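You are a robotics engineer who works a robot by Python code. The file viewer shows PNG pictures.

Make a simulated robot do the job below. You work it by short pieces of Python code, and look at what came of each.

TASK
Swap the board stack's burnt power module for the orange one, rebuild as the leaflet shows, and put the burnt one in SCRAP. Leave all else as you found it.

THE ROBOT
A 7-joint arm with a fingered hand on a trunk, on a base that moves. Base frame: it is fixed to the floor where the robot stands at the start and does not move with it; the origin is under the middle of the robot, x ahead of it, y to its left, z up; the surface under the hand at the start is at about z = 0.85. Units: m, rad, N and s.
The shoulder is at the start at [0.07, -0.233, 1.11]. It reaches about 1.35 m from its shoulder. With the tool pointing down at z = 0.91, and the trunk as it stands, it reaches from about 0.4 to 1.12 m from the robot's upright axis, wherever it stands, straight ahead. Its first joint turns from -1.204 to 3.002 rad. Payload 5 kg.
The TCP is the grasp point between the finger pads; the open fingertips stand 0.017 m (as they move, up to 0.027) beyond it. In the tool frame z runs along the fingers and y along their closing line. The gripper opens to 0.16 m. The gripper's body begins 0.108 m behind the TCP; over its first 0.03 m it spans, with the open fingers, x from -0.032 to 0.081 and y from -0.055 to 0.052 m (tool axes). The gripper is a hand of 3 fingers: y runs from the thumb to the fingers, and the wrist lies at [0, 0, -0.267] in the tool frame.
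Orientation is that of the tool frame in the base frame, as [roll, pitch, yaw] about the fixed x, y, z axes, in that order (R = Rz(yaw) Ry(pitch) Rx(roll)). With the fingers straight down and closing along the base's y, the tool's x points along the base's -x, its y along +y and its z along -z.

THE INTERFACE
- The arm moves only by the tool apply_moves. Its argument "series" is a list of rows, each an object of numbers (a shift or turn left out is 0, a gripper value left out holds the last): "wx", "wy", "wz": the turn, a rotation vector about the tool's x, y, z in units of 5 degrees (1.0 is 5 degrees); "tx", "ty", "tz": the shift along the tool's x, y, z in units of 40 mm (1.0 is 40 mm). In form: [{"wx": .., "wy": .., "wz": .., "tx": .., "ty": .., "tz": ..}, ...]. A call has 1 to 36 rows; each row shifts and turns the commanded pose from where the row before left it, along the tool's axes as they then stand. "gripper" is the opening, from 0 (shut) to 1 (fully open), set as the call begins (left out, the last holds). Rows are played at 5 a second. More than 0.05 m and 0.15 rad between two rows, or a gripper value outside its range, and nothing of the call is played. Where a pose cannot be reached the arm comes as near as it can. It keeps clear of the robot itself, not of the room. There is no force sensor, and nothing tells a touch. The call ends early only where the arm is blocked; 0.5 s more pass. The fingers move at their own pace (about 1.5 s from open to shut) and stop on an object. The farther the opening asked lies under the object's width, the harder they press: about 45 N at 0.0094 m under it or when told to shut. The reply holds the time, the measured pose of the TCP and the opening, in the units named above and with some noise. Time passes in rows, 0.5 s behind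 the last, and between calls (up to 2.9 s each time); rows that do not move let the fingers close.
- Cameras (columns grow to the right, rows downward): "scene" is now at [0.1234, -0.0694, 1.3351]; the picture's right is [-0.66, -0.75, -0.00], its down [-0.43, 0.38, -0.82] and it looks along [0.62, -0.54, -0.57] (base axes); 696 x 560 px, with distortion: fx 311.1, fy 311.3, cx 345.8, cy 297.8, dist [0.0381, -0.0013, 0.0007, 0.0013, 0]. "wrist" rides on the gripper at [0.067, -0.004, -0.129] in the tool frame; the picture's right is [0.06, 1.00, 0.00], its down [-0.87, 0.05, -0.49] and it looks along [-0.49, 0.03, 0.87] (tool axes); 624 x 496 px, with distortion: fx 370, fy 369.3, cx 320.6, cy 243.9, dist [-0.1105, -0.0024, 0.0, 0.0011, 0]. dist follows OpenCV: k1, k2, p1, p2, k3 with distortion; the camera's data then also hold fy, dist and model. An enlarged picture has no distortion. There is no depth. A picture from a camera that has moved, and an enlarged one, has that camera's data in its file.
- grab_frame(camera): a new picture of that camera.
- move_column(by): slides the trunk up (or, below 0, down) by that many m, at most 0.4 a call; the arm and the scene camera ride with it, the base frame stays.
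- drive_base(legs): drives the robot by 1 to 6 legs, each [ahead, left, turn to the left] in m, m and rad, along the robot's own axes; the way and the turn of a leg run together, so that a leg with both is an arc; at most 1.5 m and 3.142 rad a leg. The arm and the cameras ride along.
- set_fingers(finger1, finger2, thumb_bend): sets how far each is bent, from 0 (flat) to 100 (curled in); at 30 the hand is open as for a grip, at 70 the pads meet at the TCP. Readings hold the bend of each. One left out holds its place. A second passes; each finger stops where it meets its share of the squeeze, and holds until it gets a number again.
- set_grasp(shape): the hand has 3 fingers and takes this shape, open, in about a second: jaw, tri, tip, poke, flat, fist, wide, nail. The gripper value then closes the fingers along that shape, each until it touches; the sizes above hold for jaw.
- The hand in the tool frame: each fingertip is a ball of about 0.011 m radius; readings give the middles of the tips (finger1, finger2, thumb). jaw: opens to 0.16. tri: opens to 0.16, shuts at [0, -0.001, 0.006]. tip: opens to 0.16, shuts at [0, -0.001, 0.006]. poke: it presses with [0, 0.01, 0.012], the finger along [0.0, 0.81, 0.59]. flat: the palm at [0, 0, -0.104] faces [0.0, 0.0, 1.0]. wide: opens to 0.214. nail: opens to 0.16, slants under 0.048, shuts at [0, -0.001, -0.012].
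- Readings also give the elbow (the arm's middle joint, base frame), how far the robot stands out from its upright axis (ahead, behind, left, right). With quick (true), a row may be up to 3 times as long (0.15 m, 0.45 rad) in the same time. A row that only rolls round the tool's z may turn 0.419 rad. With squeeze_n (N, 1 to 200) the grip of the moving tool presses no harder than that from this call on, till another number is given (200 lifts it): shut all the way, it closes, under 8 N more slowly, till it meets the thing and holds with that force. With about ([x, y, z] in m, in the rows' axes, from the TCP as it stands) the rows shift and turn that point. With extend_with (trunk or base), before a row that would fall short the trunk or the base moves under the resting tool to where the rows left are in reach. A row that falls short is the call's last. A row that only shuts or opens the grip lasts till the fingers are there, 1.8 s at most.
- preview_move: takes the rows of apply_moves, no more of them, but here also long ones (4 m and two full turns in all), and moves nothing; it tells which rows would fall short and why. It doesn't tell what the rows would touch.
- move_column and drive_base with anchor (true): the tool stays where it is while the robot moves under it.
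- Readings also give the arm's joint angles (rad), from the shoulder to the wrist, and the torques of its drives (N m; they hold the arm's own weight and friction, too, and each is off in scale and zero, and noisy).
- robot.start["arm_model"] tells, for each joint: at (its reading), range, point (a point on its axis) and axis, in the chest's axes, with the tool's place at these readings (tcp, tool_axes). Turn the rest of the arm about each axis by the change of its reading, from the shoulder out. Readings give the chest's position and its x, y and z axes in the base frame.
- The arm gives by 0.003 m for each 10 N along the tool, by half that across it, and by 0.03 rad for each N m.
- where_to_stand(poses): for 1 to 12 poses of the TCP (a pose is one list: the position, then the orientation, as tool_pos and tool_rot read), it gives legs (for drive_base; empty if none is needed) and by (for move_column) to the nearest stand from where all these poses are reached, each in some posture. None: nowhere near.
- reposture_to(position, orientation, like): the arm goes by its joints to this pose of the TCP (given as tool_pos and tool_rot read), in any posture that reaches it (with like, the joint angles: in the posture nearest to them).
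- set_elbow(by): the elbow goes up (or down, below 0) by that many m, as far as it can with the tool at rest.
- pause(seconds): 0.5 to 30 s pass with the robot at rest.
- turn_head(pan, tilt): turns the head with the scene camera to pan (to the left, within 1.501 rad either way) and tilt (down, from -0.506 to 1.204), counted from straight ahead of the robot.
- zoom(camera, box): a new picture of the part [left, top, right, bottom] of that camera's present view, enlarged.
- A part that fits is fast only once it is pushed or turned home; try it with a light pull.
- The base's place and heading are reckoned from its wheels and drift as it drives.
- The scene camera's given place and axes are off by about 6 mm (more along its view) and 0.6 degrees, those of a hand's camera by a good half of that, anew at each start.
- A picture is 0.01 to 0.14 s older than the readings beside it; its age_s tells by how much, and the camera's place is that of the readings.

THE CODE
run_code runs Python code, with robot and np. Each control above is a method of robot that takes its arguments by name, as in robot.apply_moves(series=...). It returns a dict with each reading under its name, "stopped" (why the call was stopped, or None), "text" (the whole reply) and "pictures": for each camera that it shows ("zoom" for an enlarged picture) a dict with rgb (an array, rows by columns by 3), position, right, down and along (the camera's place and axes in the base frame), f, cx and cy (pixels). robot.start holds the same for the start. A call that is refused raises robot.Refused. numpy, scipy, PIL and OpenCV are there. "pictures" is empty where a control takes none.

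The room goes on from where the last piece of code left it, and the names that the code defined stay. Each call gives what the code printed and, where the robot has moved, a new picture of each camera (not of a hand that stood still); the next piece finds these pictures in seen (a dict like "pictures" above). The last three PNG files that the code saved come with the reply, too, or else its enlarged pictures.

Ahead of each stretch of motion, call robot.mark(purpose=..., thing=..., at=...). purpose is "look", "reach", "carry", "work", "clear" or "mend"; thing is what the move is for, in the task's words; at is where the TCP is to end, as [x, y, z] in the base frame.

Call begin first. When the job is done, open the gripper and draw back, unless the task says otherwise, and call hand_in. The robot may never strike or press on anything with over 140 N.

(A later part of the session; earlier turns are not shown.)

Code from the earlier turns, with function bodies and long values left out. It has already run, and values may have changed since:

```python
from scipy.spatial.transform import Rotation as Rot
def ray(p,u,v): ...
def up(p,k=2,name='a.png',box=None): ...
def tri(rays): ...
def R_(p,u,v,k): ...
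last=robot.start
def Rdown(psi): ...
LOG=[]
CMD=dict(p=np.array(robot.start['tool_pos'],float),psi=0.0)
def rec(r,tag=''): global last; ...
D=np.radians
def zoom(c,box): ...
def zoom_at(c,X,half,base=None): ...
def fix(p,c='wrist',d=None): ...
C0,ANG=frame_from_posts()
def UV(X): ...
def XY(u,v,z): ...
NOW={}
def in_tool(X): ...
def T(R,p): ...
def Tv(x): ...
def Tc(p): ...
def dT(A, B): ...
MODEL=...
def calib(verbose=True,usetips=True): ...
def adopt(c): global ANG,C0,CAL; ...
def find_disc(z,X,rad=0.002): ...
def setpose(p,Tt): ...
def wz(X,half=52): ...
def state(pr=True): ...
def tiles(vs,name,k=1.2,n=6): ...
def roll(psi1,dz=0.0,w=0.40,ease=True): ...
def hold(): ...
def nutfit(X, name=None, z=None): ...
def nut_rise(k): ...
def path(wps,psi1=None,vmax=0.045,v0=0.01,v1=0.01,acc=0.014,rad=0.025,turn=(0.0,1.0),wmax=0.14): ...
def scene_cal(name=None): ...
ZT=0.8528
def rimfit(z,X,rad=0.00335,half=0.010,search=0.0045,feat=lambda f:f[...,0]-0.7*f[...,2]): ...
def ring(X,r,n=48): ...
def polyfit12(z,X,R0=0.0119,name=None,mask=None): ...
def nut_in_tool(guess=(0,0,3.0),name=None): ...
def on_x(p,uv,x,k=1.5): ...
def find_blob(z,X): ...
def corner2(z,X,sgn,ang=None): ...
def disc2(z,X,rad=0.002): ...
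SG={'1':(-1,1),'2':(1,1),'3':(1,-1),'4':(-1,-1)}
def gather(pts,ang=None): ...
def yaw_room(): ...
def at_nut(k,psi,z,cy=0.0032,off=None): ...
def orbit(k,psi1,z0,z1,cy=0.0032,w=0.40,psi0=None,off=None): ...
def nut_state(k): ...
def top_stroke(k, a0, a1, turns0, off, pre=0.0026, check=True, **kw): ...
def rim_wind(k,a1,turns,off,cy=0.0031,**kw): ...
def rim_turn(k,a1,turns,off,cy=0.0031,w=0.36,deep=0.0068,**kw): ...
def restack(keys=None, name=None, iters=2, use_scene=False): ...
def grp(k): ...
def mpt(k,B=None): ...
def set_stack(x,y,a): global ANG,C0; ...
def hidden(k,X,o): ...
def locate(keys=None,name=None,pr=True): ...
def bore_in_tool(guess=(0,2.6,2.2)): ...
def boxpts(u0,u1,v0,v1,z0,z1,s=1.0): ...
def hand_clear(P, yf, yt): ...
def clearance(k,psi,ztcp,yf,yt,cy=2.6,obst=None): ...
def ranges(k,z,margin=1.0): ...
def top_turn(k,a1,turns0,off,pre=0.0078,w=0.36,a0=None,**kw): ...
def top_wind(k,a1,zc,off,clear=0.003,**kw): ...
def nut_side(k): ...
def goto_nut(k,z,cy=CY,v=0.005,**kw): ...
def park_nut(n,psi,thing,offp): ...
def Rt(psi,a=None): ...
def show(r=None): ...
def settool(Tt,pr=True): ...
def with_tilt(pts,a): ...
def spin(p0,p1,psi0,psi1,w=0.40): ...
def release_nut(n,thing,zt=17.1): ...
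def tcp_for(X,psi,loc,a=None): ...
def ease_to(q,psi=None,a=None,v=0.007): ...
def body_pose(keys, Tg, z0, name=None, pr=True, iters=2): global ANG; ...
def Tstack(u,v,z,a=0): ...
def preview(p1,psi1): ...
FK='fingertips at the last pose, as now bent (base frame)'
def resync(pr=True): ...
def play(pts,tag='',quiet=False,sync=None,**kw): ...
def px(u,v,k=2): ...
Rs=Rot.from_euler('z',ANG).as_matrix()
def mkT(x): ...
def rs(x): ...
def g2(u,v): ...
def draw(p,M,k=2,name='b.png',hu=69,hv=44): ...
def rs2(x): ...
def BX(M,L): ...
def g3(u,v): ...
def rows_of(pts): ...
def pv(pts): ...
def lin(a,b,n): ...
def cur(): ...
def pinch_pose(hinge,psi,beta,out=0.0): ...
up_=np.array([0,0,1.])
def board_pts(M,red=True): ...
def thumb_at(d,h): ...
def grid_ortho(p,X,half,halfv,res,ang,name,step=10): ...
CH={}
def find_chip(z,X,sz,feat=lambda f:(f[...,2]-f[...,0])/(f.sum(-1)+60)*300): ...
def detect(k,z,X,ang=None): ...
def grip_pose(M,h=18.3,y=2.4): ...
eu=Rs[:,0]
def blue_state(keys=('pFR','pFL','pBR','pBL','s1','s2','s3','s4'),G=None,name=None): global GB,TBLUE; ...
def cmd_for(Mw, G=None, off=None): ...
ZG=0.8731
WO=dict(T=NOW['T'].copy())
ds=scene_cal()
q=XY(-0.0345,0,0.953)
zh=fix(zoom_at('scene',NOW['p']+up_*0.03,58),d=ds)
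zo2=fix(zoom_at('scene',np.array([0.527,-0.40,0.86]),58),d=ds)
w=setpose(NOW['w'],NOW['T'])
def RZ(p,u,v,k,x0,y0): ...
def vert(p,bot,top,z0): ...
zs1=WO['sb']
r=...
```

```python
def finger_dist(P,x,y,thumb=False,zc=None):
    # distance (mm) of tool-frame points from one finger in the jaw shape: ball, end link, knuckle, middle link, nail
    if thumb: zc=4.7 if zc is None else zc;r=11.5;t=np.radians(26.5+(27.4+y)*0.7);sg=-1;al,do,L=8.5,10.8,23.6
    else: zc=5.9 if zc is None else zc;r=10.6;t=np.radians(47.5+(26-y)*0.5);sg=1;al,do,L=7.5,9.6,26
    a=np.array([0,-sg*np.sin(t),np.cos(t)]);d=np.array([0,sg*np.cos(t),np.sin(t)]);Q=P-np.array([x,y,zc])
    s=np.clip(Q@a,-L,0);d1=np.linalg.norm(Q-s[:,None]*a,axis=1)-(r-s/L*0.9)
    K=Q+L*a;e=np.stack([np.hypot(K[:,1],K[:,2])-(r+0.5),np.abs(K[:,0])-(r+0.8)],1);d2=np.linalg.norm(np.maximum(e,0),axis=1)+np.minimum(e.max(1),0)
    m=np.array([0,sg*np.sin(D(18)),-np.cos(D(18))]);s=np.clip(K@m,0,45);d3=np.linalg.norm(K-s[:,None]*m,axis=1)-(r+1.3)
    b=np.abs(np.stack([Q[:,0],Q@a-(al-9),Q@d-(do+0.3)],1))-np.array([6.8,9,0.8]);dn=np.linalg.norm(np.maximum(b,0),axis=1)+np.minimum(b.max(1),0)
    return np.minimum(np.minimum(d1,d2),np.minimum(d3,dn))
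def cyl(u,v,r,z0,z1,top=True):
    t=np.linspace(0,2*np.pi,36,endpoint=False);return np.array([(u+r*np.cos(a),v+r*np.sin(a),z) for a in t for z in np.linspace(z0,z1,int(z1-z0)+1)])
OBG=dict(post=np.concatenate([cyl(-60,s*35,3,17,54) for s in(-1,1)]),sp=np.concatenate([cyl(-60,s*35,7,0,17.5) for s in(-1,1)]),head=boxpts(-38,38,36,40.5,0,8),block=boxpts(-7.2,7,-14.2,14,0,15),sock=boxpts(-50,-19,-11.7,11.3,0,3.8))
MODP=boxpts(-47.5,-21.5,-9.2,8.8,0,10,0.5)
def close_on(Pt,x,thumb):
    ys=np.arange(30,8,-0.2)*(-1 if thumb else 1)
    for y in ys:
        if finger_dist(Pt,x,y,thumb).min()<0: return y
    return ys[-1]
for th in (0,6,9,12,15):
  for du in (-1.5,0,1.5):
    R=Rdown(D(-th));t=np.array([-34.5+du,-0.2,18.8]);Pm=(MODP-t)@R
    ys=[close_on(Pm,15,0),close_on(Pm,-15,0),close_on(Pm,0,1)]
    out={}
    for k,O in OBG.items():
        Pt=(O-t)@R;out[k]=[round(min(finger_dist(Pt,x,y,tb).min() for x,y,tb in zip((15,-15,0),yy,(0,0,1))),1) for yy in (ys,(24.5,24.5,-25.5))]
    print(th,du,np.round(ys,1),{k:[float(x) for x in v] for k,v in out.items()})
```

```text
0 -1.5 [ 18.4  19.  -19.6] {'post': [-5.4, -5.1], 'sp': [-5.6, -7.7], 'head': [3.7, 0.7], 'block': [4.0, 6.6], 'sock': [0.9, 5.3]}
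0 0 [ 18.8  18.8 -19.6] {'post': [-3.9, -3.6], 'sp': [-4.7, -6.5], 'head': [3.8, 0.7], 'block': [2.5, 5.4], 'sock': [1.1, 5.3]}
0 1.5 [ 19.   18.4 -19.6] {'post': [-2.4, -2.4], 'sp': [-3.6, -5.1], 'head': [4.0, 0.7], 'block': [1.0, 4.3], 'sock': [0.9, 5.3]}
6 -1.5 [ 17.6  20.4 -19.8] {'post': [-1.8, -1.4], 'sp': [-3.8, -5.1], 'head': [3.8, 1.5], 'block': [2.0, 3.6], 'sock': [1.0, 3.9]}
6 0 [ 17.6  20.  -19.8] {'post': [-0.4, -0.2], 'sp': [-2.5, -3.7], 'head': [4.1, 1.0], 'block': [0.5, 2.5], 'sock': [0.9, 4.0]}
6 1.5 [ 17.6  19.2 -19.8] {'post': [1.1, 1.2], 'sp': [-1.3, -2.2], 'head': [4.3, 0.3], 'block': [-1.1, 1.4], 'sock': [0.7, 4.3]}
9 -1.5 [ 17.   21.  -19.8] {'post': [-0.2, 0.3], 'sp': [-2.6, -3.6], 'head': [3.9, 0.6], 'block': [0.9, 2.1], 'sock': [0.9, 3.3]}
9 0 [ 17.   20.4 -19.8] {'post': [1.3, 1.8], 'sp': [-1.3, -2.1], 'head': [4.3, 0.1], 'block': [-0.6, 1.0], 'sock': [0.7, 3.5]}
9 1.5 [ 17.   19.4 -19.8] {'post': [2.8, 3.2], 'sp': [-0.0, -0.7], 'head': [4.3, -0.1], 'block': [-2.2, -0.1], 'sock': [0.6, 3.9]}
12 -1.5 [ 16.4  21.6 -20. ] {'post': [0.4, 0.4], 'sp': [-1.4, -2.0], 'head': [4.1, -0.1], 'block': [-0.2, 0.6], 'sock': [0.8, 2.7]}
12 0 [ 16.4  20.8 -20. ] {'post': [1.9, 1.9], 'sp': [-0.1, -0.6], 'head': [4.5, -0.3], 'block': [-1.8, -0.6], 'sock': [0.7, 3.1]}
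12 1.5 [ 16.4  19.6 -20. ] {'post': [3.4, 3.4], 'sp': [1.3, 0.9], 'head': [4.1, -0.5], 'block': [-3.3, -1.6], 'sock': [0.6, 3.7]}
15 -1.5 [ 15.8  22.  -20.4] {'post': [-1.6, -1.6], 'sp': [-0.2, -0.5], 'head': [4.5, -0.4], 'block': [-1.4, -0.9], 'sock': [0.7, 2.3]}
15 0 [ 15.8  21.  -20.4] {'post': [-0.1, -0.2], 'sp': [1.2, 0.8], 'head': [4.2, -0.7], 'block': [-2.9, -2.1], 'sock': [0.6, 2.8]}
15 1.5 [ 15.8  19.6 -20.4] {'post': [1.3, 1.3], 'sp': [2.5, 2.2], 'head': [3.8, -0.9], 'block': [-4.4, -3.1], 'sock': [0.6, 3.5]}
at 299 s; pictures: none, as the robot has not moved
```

```python
TH=D(11);PSM=ANG-TH
r=robot.set_grasp(shape='jaw');rec(r,'jaw')
MC=XY(-0.035,-0.0002,ZG)
q=MC+up_*0.066
play(hold()*3+ease_to(q-NOW['off'],PSM,v=0.004),'burnt: over',gripper=0.0255/0.16,squeeze_n=40);state();locate()
print(in_tool(MC),[in_tool(x).round(1).tolist() for x in robot.preview_move(series=[dict(tx=0.0)])[FK]])
```

```text
t 304.6 cmd [ 0.6452 -0.4146  0.9381] -109.7 w 0.0253 tips [[15.2, 23.1, 5.9], [-14.7, 23.1, 5.7], [-0.4, -24.7, 5.1]] j [-0.524, 2.302, 0.531, 2.054, -1.154, 0.482, 2.882]
  TCP [ 0.6446 -0.4139  0.9397] off [-0.7  0.7  1.6  3.6  3.8 -0. ]
  feats pFR pBR s1 s2 s3 s4 g1 g2 g3 g4 (0 dropped) max 0.09 shift [-0.2672 -0.4726 -0.2713  0.4222  0.2904  0.0453] {'r': [-0.6, -0.8, 0.2], 'b': [-0.3, -0.3, 1.7], 'g': [-0.1, -0.2, 2.4]}
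  TCP [ 0.6443 -0.4144  0.9394] off [-0.9  0.2  1.3  4.   4.1  0. ]
[-0.0111  1.6169 66.3074] [[15.0, 23.0, 7.3], [-14.7, 23.0, 7.3], [0.0, -24.7, 6.5]]
at 305 s; pictures: scene, wrist, 2158_zoom.png, 2159_zoom.png, 2160_zoom.png
```

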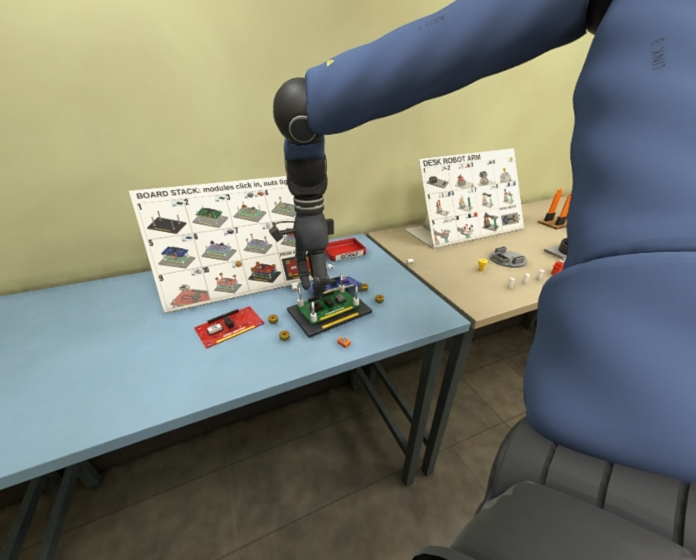

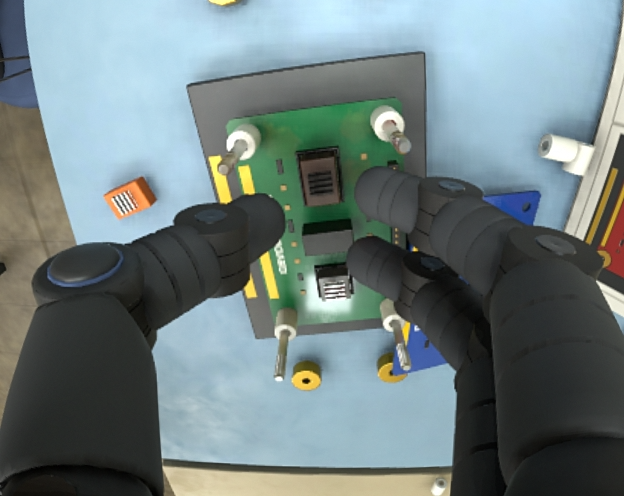

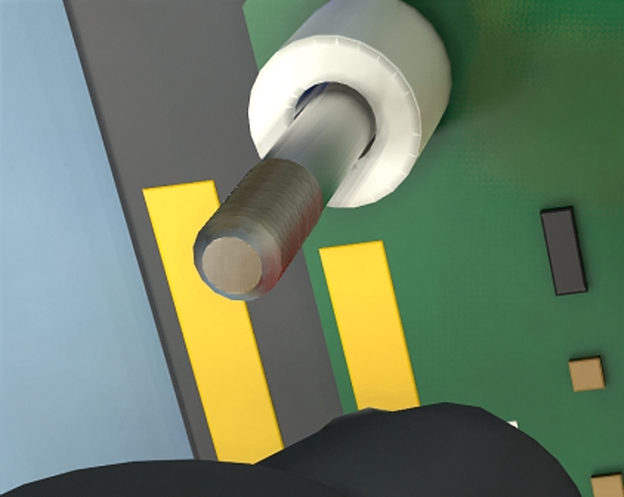

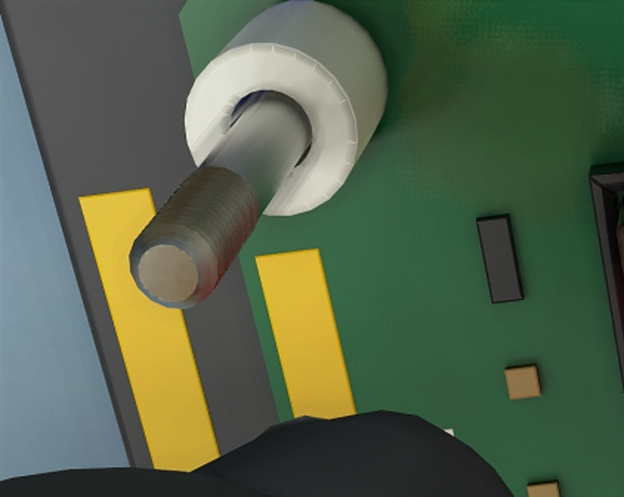

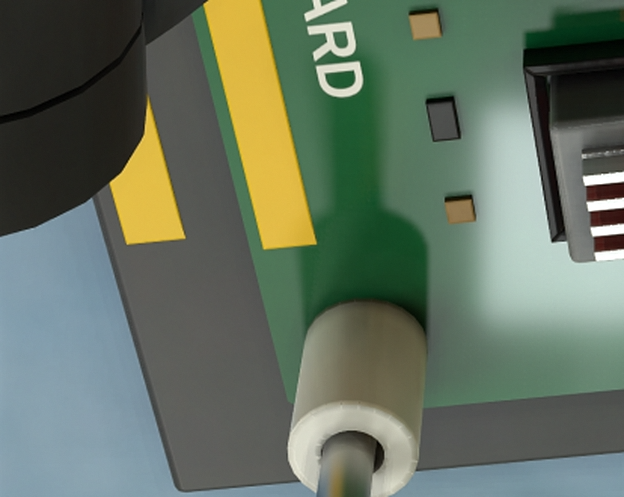

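```python
q=tcp_for(MC,PSM,(0,0.5,22),0)
play(ease_to(q-NOW['off'],PSM,v=0.009),'burnt: down');state();locate()
print(in_tool(MC))
up(wz(MC+up_*0.012,110),2,'a.png');up(fix(zoom_at('scene',MC+up_*0.015,58),d=ds)['rgb'][130:430,170:530],4,'b.png')
```

```text
resync [-0.8  0.1 -0.1] [ 0.2  0.5 -0.3]
t 306.1 cmd [ 0.646  -0.4147  0.8938] -109.7 w 0.0253 tips [[15.2, 23.1, 5.9], [-14.7, 23.1, 5.7], [-0.4, -24.7, 5.1]] j [-0.59, 2.285, 0.527, 2.068, -1.115, 0.41, 2.897]
  TCP [ 0.6456 -0.4145  0.8951] off [-0.4  0.2  1.3  2.9  4.2  2.2]
  feats pFR pFL pBL s1 s2 s3 s4 g1 g2 g3 g4 (0 dropped) max 0.10 shift [-0.1304 -0.1457  0.1455  0.1791 -0.0303 -1.4789] {'r': [-0.6, -0.8, 0.2], 'b': [-0.3, -0.3, 1.7], 'g': [-0.1, -0.2, 2.4]}
  TCP [ 0.6454 -0.4146  0.8952] off [-0.6  0.1  1.4  3.1  4.2  0.8]
[-0.0329  0.2425 22.1126]
at 306 s; pictures: scene, wrist, a.png, b.png
```

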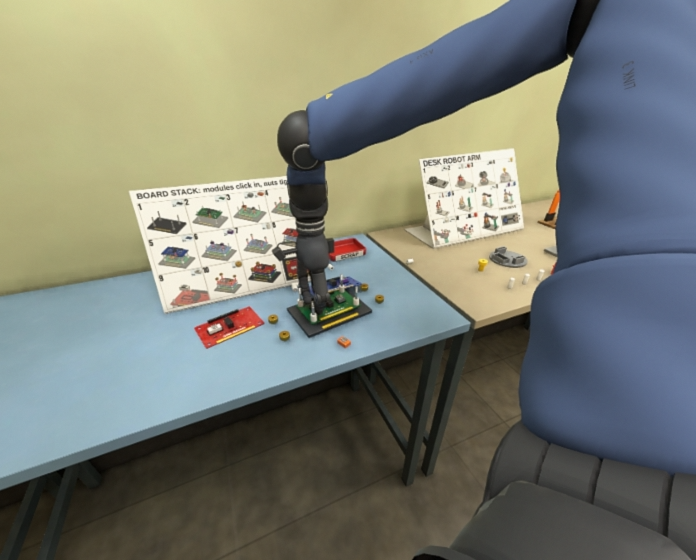

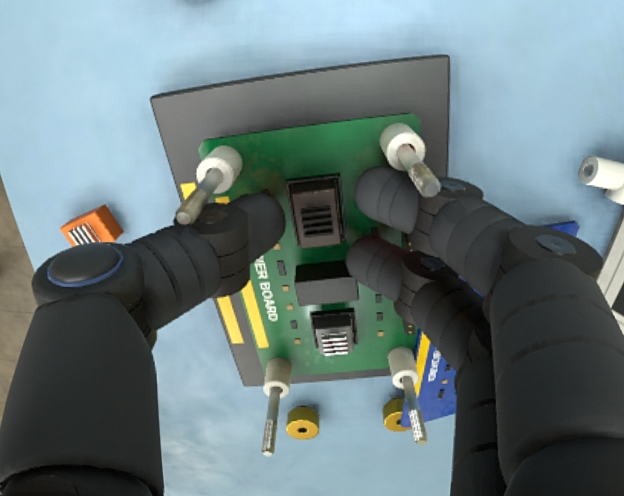

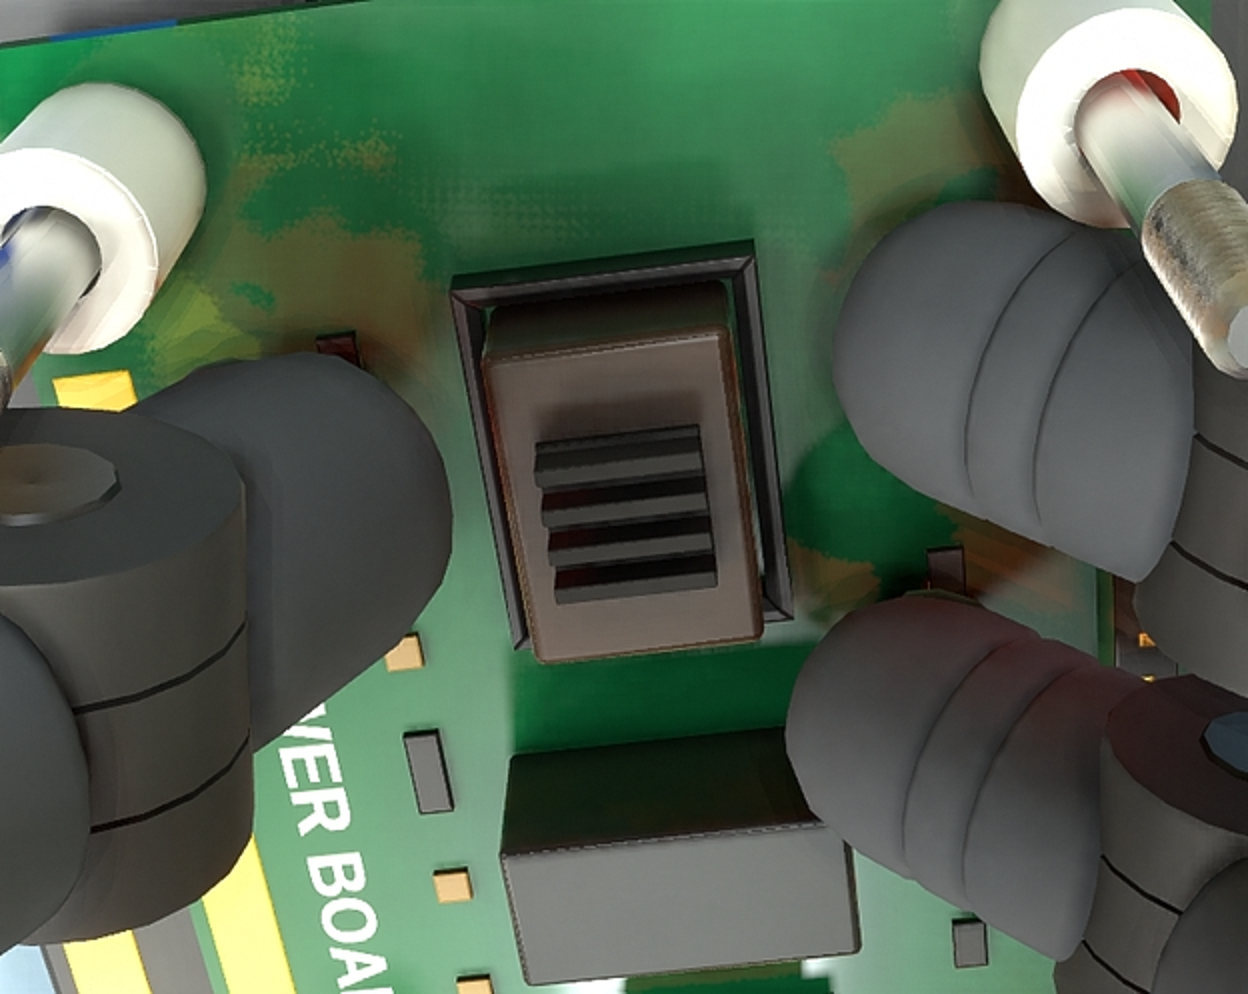

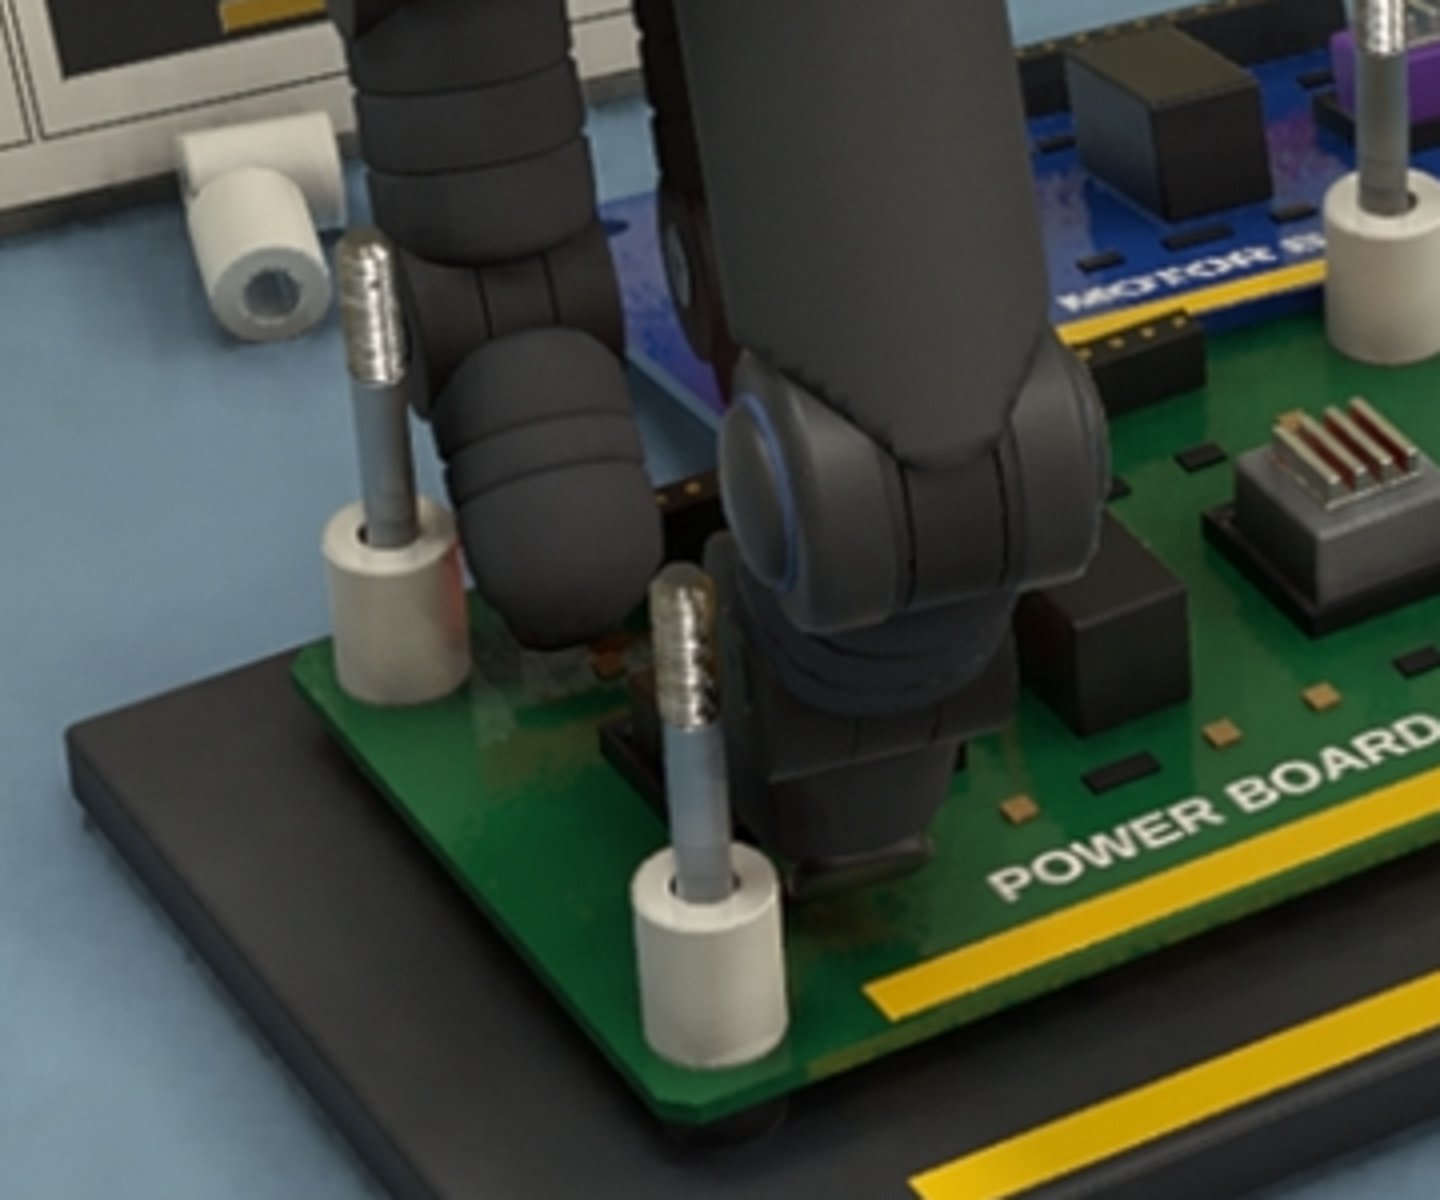

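```python
q=tcp_for(MC-eu*0.0003,PSM,(0,0.5,14.5),0)
play(ease_to(q-NOW['off'],PSM,v=0.003),'burnt: touch');state();locate()
print(in_tool(MC),last['joint torques'],LOG[-2]['r']['joint torques'])
up(wz(MC+up_*0.012,110),2,'a.png')
```

```text
t 307.2 cmd [ 0.6457 -0.4143  0.8862] -109.7 w 0.0264 tips [[15.2, 23.1, 5.9], [-14.7, 23.1, 5.7], [-0.4, -24.7, 5.1]] j [-0.6, 2.285, 0.525, 2.063, -1.11, 0.407, 2.896]
  TCP [ 0.6475 -0.4148  0.8907] off [ 1.8 -0.5  4.5  4.2  5.8  0.9]
  feats pFR pFL pBL s1 s2 s3 s4 g1 g4 (0 dropped) max 0.06 shift [-1.3584  0.4443  0.2586  0.2742 -0.3857  0.1513] {'r': [-0.6, -0.8, 0.2], 'b': [-0.3, -0.3, 1.7], 'g': [0.1, -0.2, 2.8]}
  TCP [ 0.6461 -0.4144  0.8909] off [ 0.4 -0.1  4.7  4.5  5.4  1.1]
[-0.5181 -0.3443 17.8122] [26.84, 18.5, 8.61, -4.27, -0.52, -0.95, 0.03] [33.27, 20.41, 13.19, -4.78, -0.06, 0.06, -0.15]
at 307 s; pictures: scene, wrist, a.png
```

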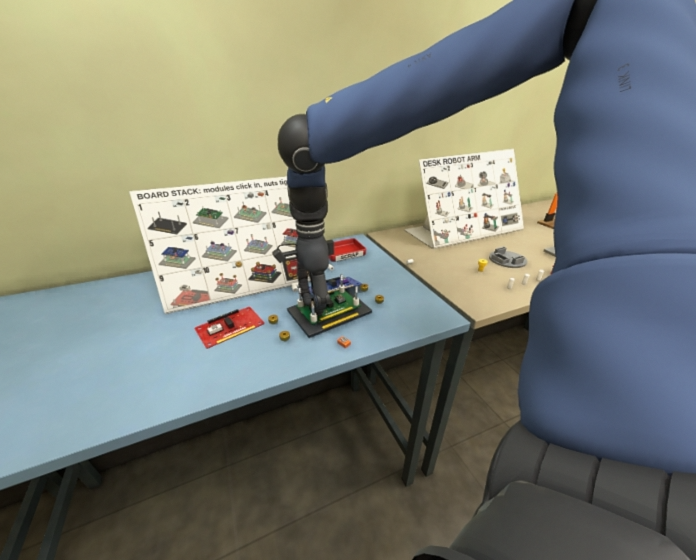

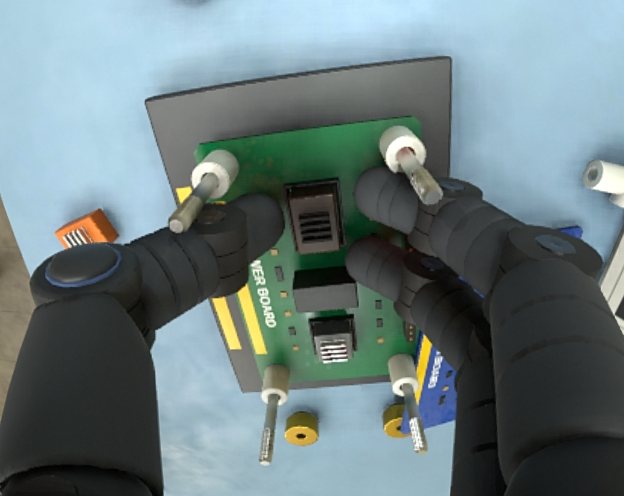

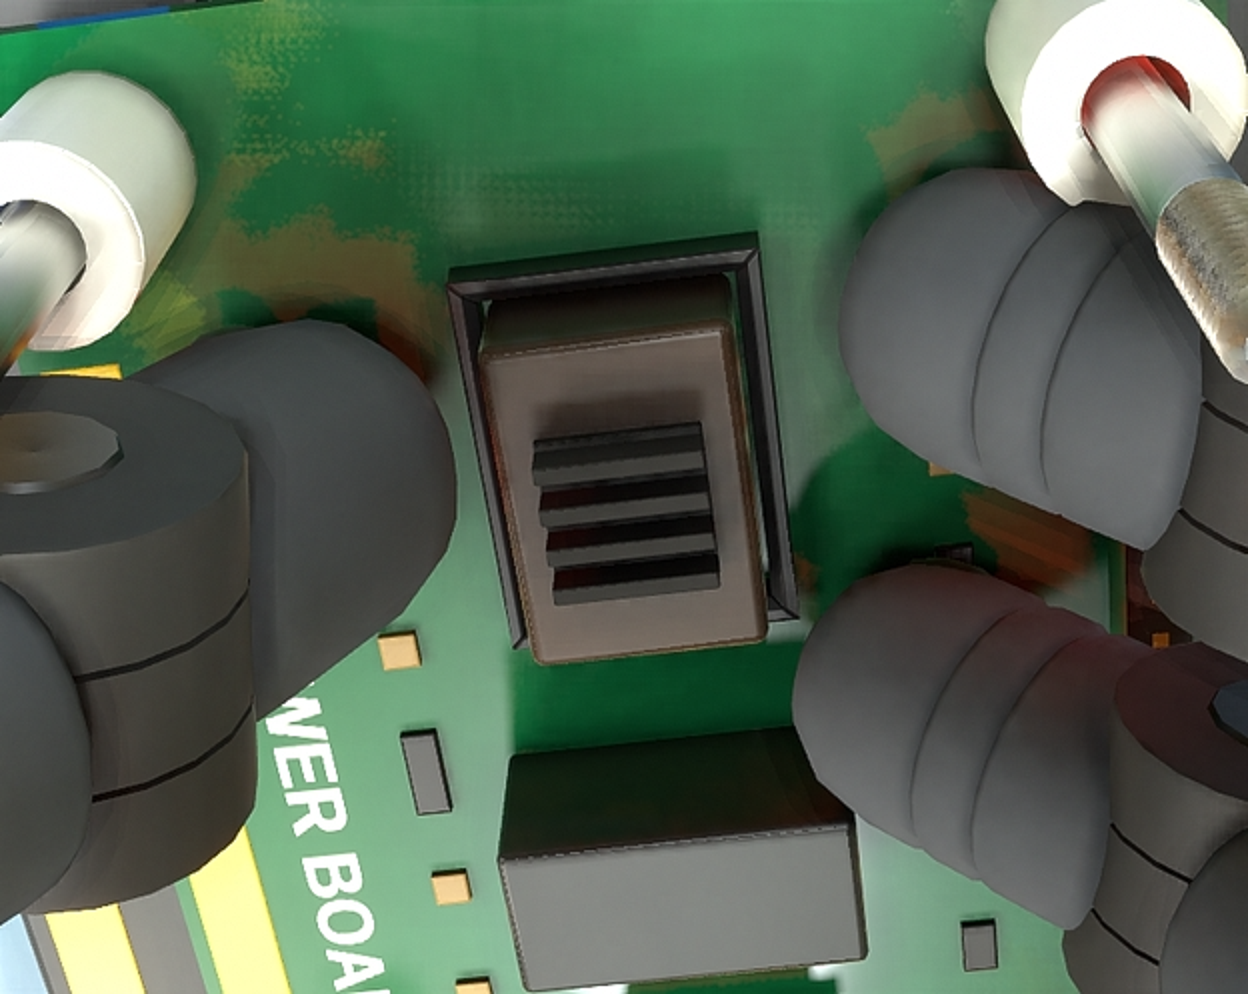

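```python
play([(CMD['p']+up_*0.002,PSM)],'burnt: ease',quiet=True,sync=False)
play(hold(),'burnt: close',gripper=0.0,squeeze_n=10);state();locate()
print(in_tool(MC),last['joint torques'])
up(wz(MC+up_*0.012,110),2,'a.png')
```

```text
t 308.5 cmd [ 0.6457 -0.4143  0.8882] -109.7 w 0.013 tips [[15.1, 14.7, 6.1], [-15.1, 19.1, 7.0], [0.1, -20.6, 5.0]] j [-0.599, 2.288, 0.525, 2.065, -1.112, 0.405, 2.897]
  TCP [ 0.6468 -0.4141  0.8917] off [1.1 0.2 3.5 0.4 4.5 2.6]
  feats pFR pFL s1 s2 s3 s4 g1 g4 (0 dropped) max 0.06 shift [-0.2311 -0.3348  0.066  -0.0194 -1.0311 -0.9055] {'r': [-0.6, -0.8, 0.2], 'b': [-0.3, -0.3, 1.7], 'g': [0.1, -0.2, 2.7]}
  TCP [ 0.6465 -0.4144  0.8918] off [ 0.8 -0.1  3.6  0.4  3.5  1.7]
[-0.5364 -0.78   18.6844] [28.95, 20.71, 9.55, -4.76, 0.32, -0.44, 0.07]
at 308 s; pictures: scene, wrist, a.png
```

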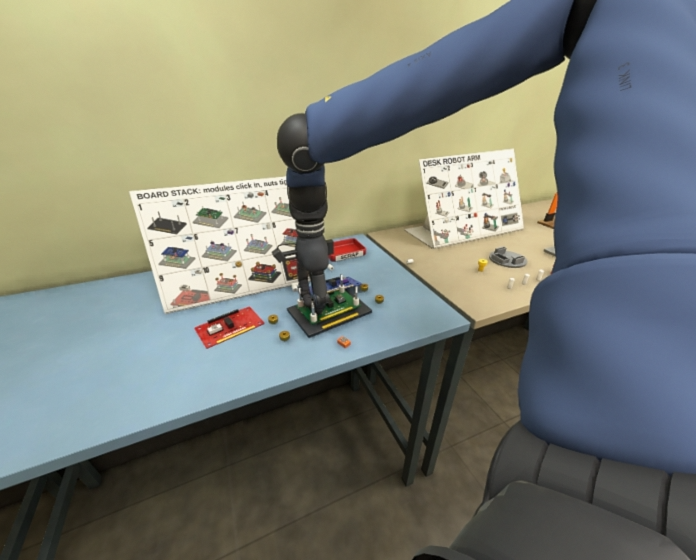

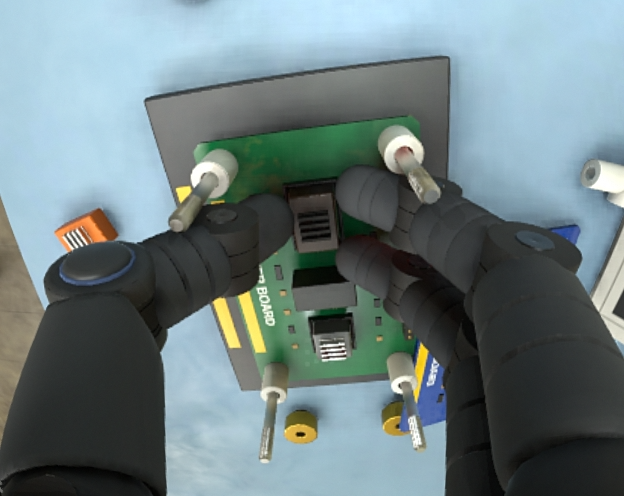

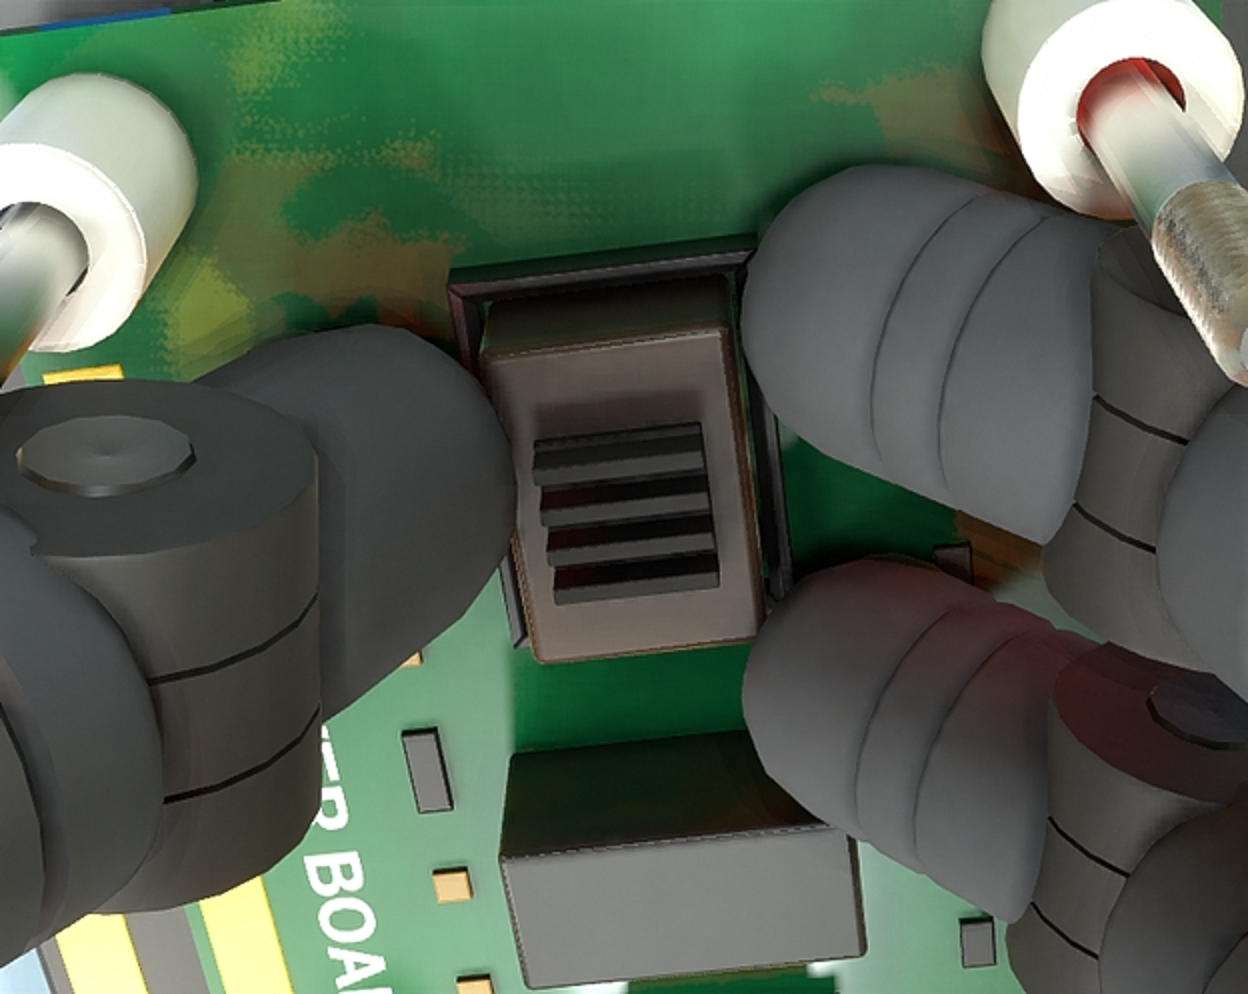

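```python
robot.mark(purpose='work',thing='burnt power module: pull it out',at=(NOW['p']+up_*0.006).tolist())
c=CMD['p'].copy()
play([(c+up_*z,PSM) for z in (0.002,0.004,0.0055,0.007,0.0085)],'burnt: pull',sync=False);state();locate(['pFR','pFL','pBR','pBL','s1','s2','s3','s4'])
print(in_tool(MC),last['joint torques'])
up(wz(MC+up_*0.015,110),2,'a.png');up(fix(zoom_at('scene',MC+up_*0.015,58),d=ds),2,'b.png')
```

```text
t 309.7 cmd [ 0.6457 -0.4143  0.8967] -109.7 w 0.0133 tips [[15.0, 13.3, 5.5], [-14.6, 16.8, 5.7], [0.2, -19.7, 5.4]] j [-0.588, 2.286, 0.527, 2.07, -1.115, 0.407, 2.899]
  TCP [ 0.6461 -0.4147  0.895 ] off [ 0.4 -0.4 -1.7  0.8  0.3  2.6]
  feats pFR pFL s1 s2 s4 (0 dropped) max 0.03 shift [-0.0597  0.1019  0.8527  0.188  -0.1051 -1.2052] {'r': [-0.6, -0.8, 0.2], 'b': [-0.3, -0.3, 1.7], 'g': [0.1, -0.2, 2.7]}
  TCP [ 0.646  -0.4146  0.8958] off [ 0.3 -0.3 -0.8  1.   0.2  1.4]
[-0.222  -0.4207 22.7268] [33.26, 20.86, 14.76, -5.37, 0.01, 0.27, 0.1]
at 310 s; pictures: scene, wrist, a.png, b.png
```

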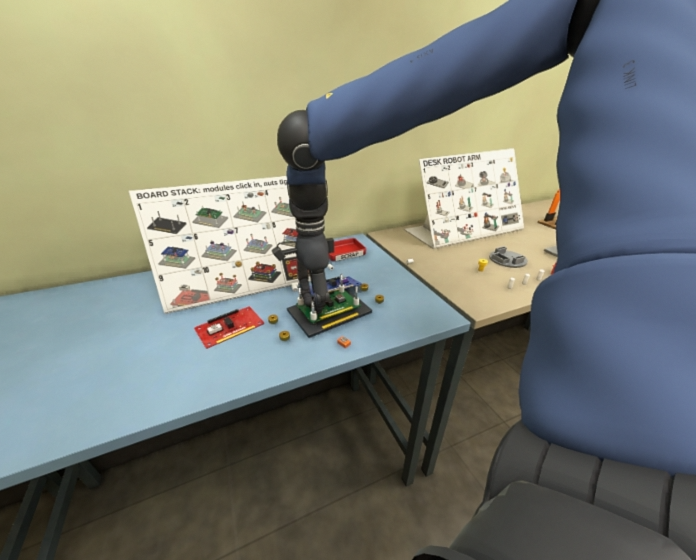

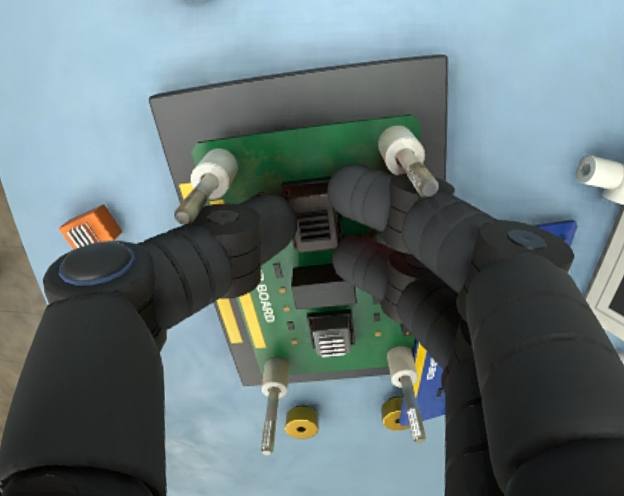

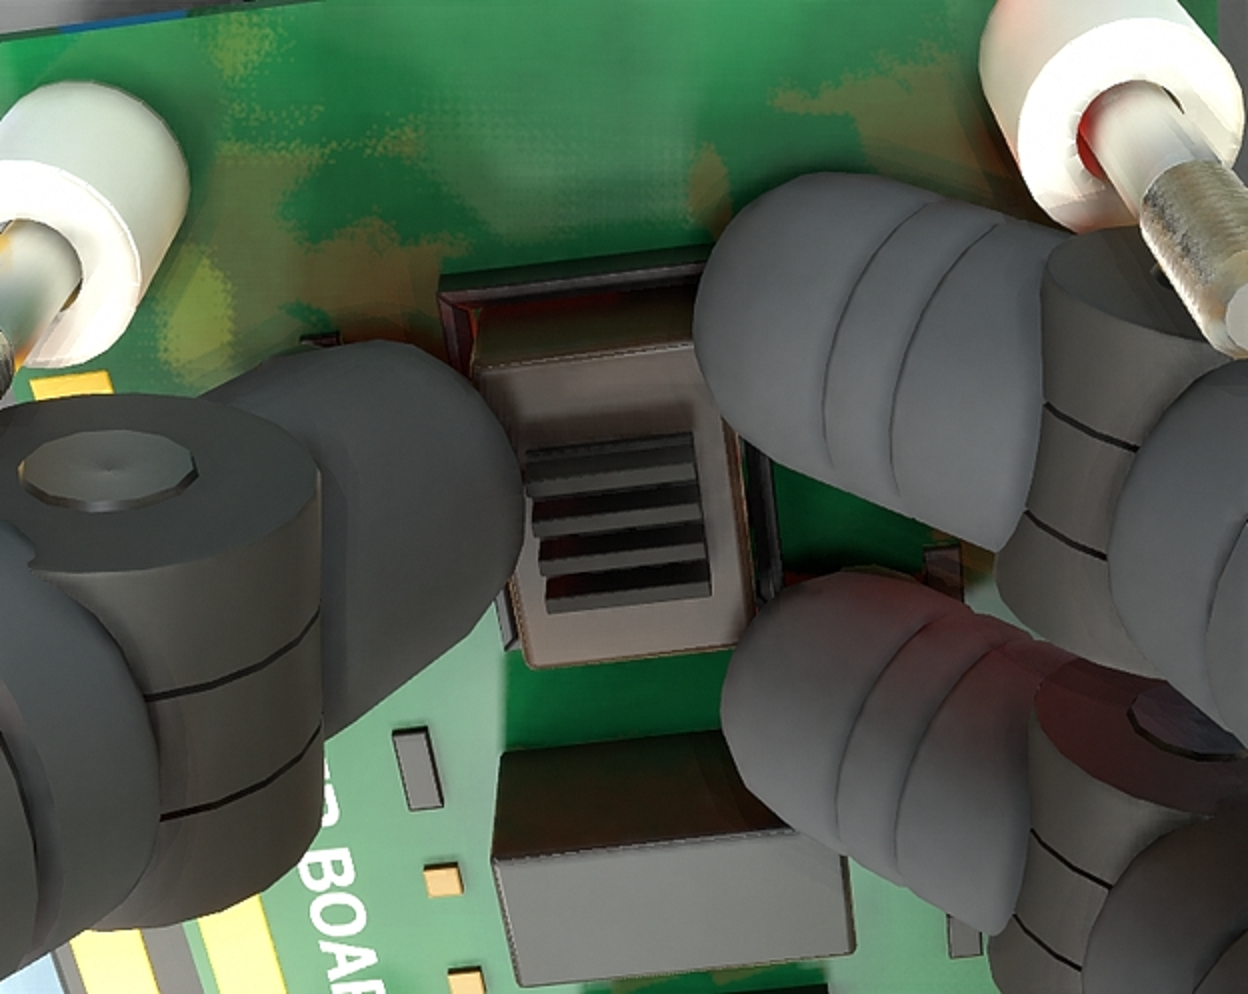

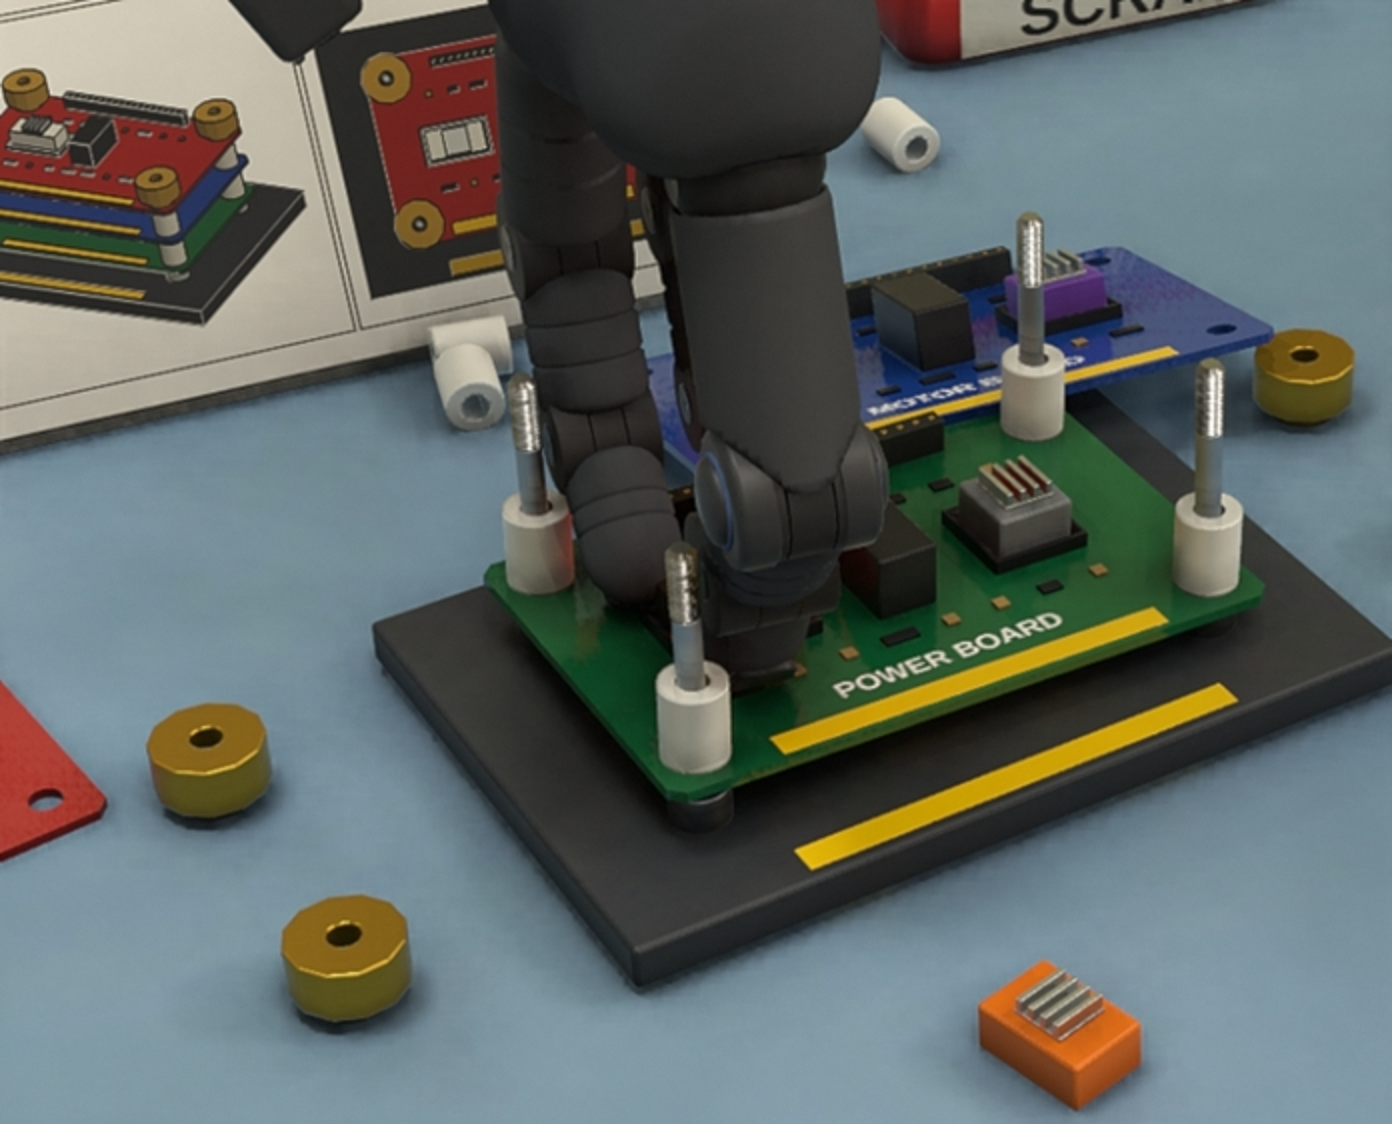

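```python
CHG={}
for i,(u,v,w_) in enumerate([(-42,-21,8),(-30,-21,3),(-18,-21,3),(-6,-21,8),(6,-21,3),(18,-21,3),(30,-21,5),(42,-21,3),(-42,24,3),(-30,24,3),(-18,24,8),(-6,24,5),(6,24,3),(18,24,5),(30,24,5),(42,24,3)]):
    MODEL['d%d'%i]=(u,v,10.5);CHG['d%d'%i]=(w_,3)
gfeat=lambda f:(f[...,1]-f[...,0])/(f.sum(-1)+60)*300
def detect(k,z,X,ang=None):
    if k[0]=='p': return disc2(z,X)
    if k[0]=='c': return find_chip(z,X,CH[k])
    if k[0]=='d': return find_chip(z,X,CHG[k],gfeat)
    if k[0] in 'qQ': return find_blob(z,X)
    return corner2(z,X,SG[k[1]],ang)
GK=['g1','g2','g3','g4']+list(CHG)
TGRN=body_pose(GK,T(Rs@Rot.from_euler('y',D(1.3)).as_matrix(),XY(0,-0.0005,ZG+0.0013)),10.04,'t.png',iters=3)
X=BX(TGRN,(-34.5,0,10));grid_ortho(wz(X),X,0.022,0.016,0.00004,ANG,'a.png',step=2)
```

```text
board g1 g2 g3 g4 d3 d4 d5 d6 d7 d14 d15 | uvz [ -0.61  -0.8  875.94] rot deg [-0.09  2.27 -0.04] sd [0.11 0.06 0.19] [0.12 0.14 0.07] | in tool [-34.1    5.51  19.85]
at 310 s; pictures: t.png, a.png
```

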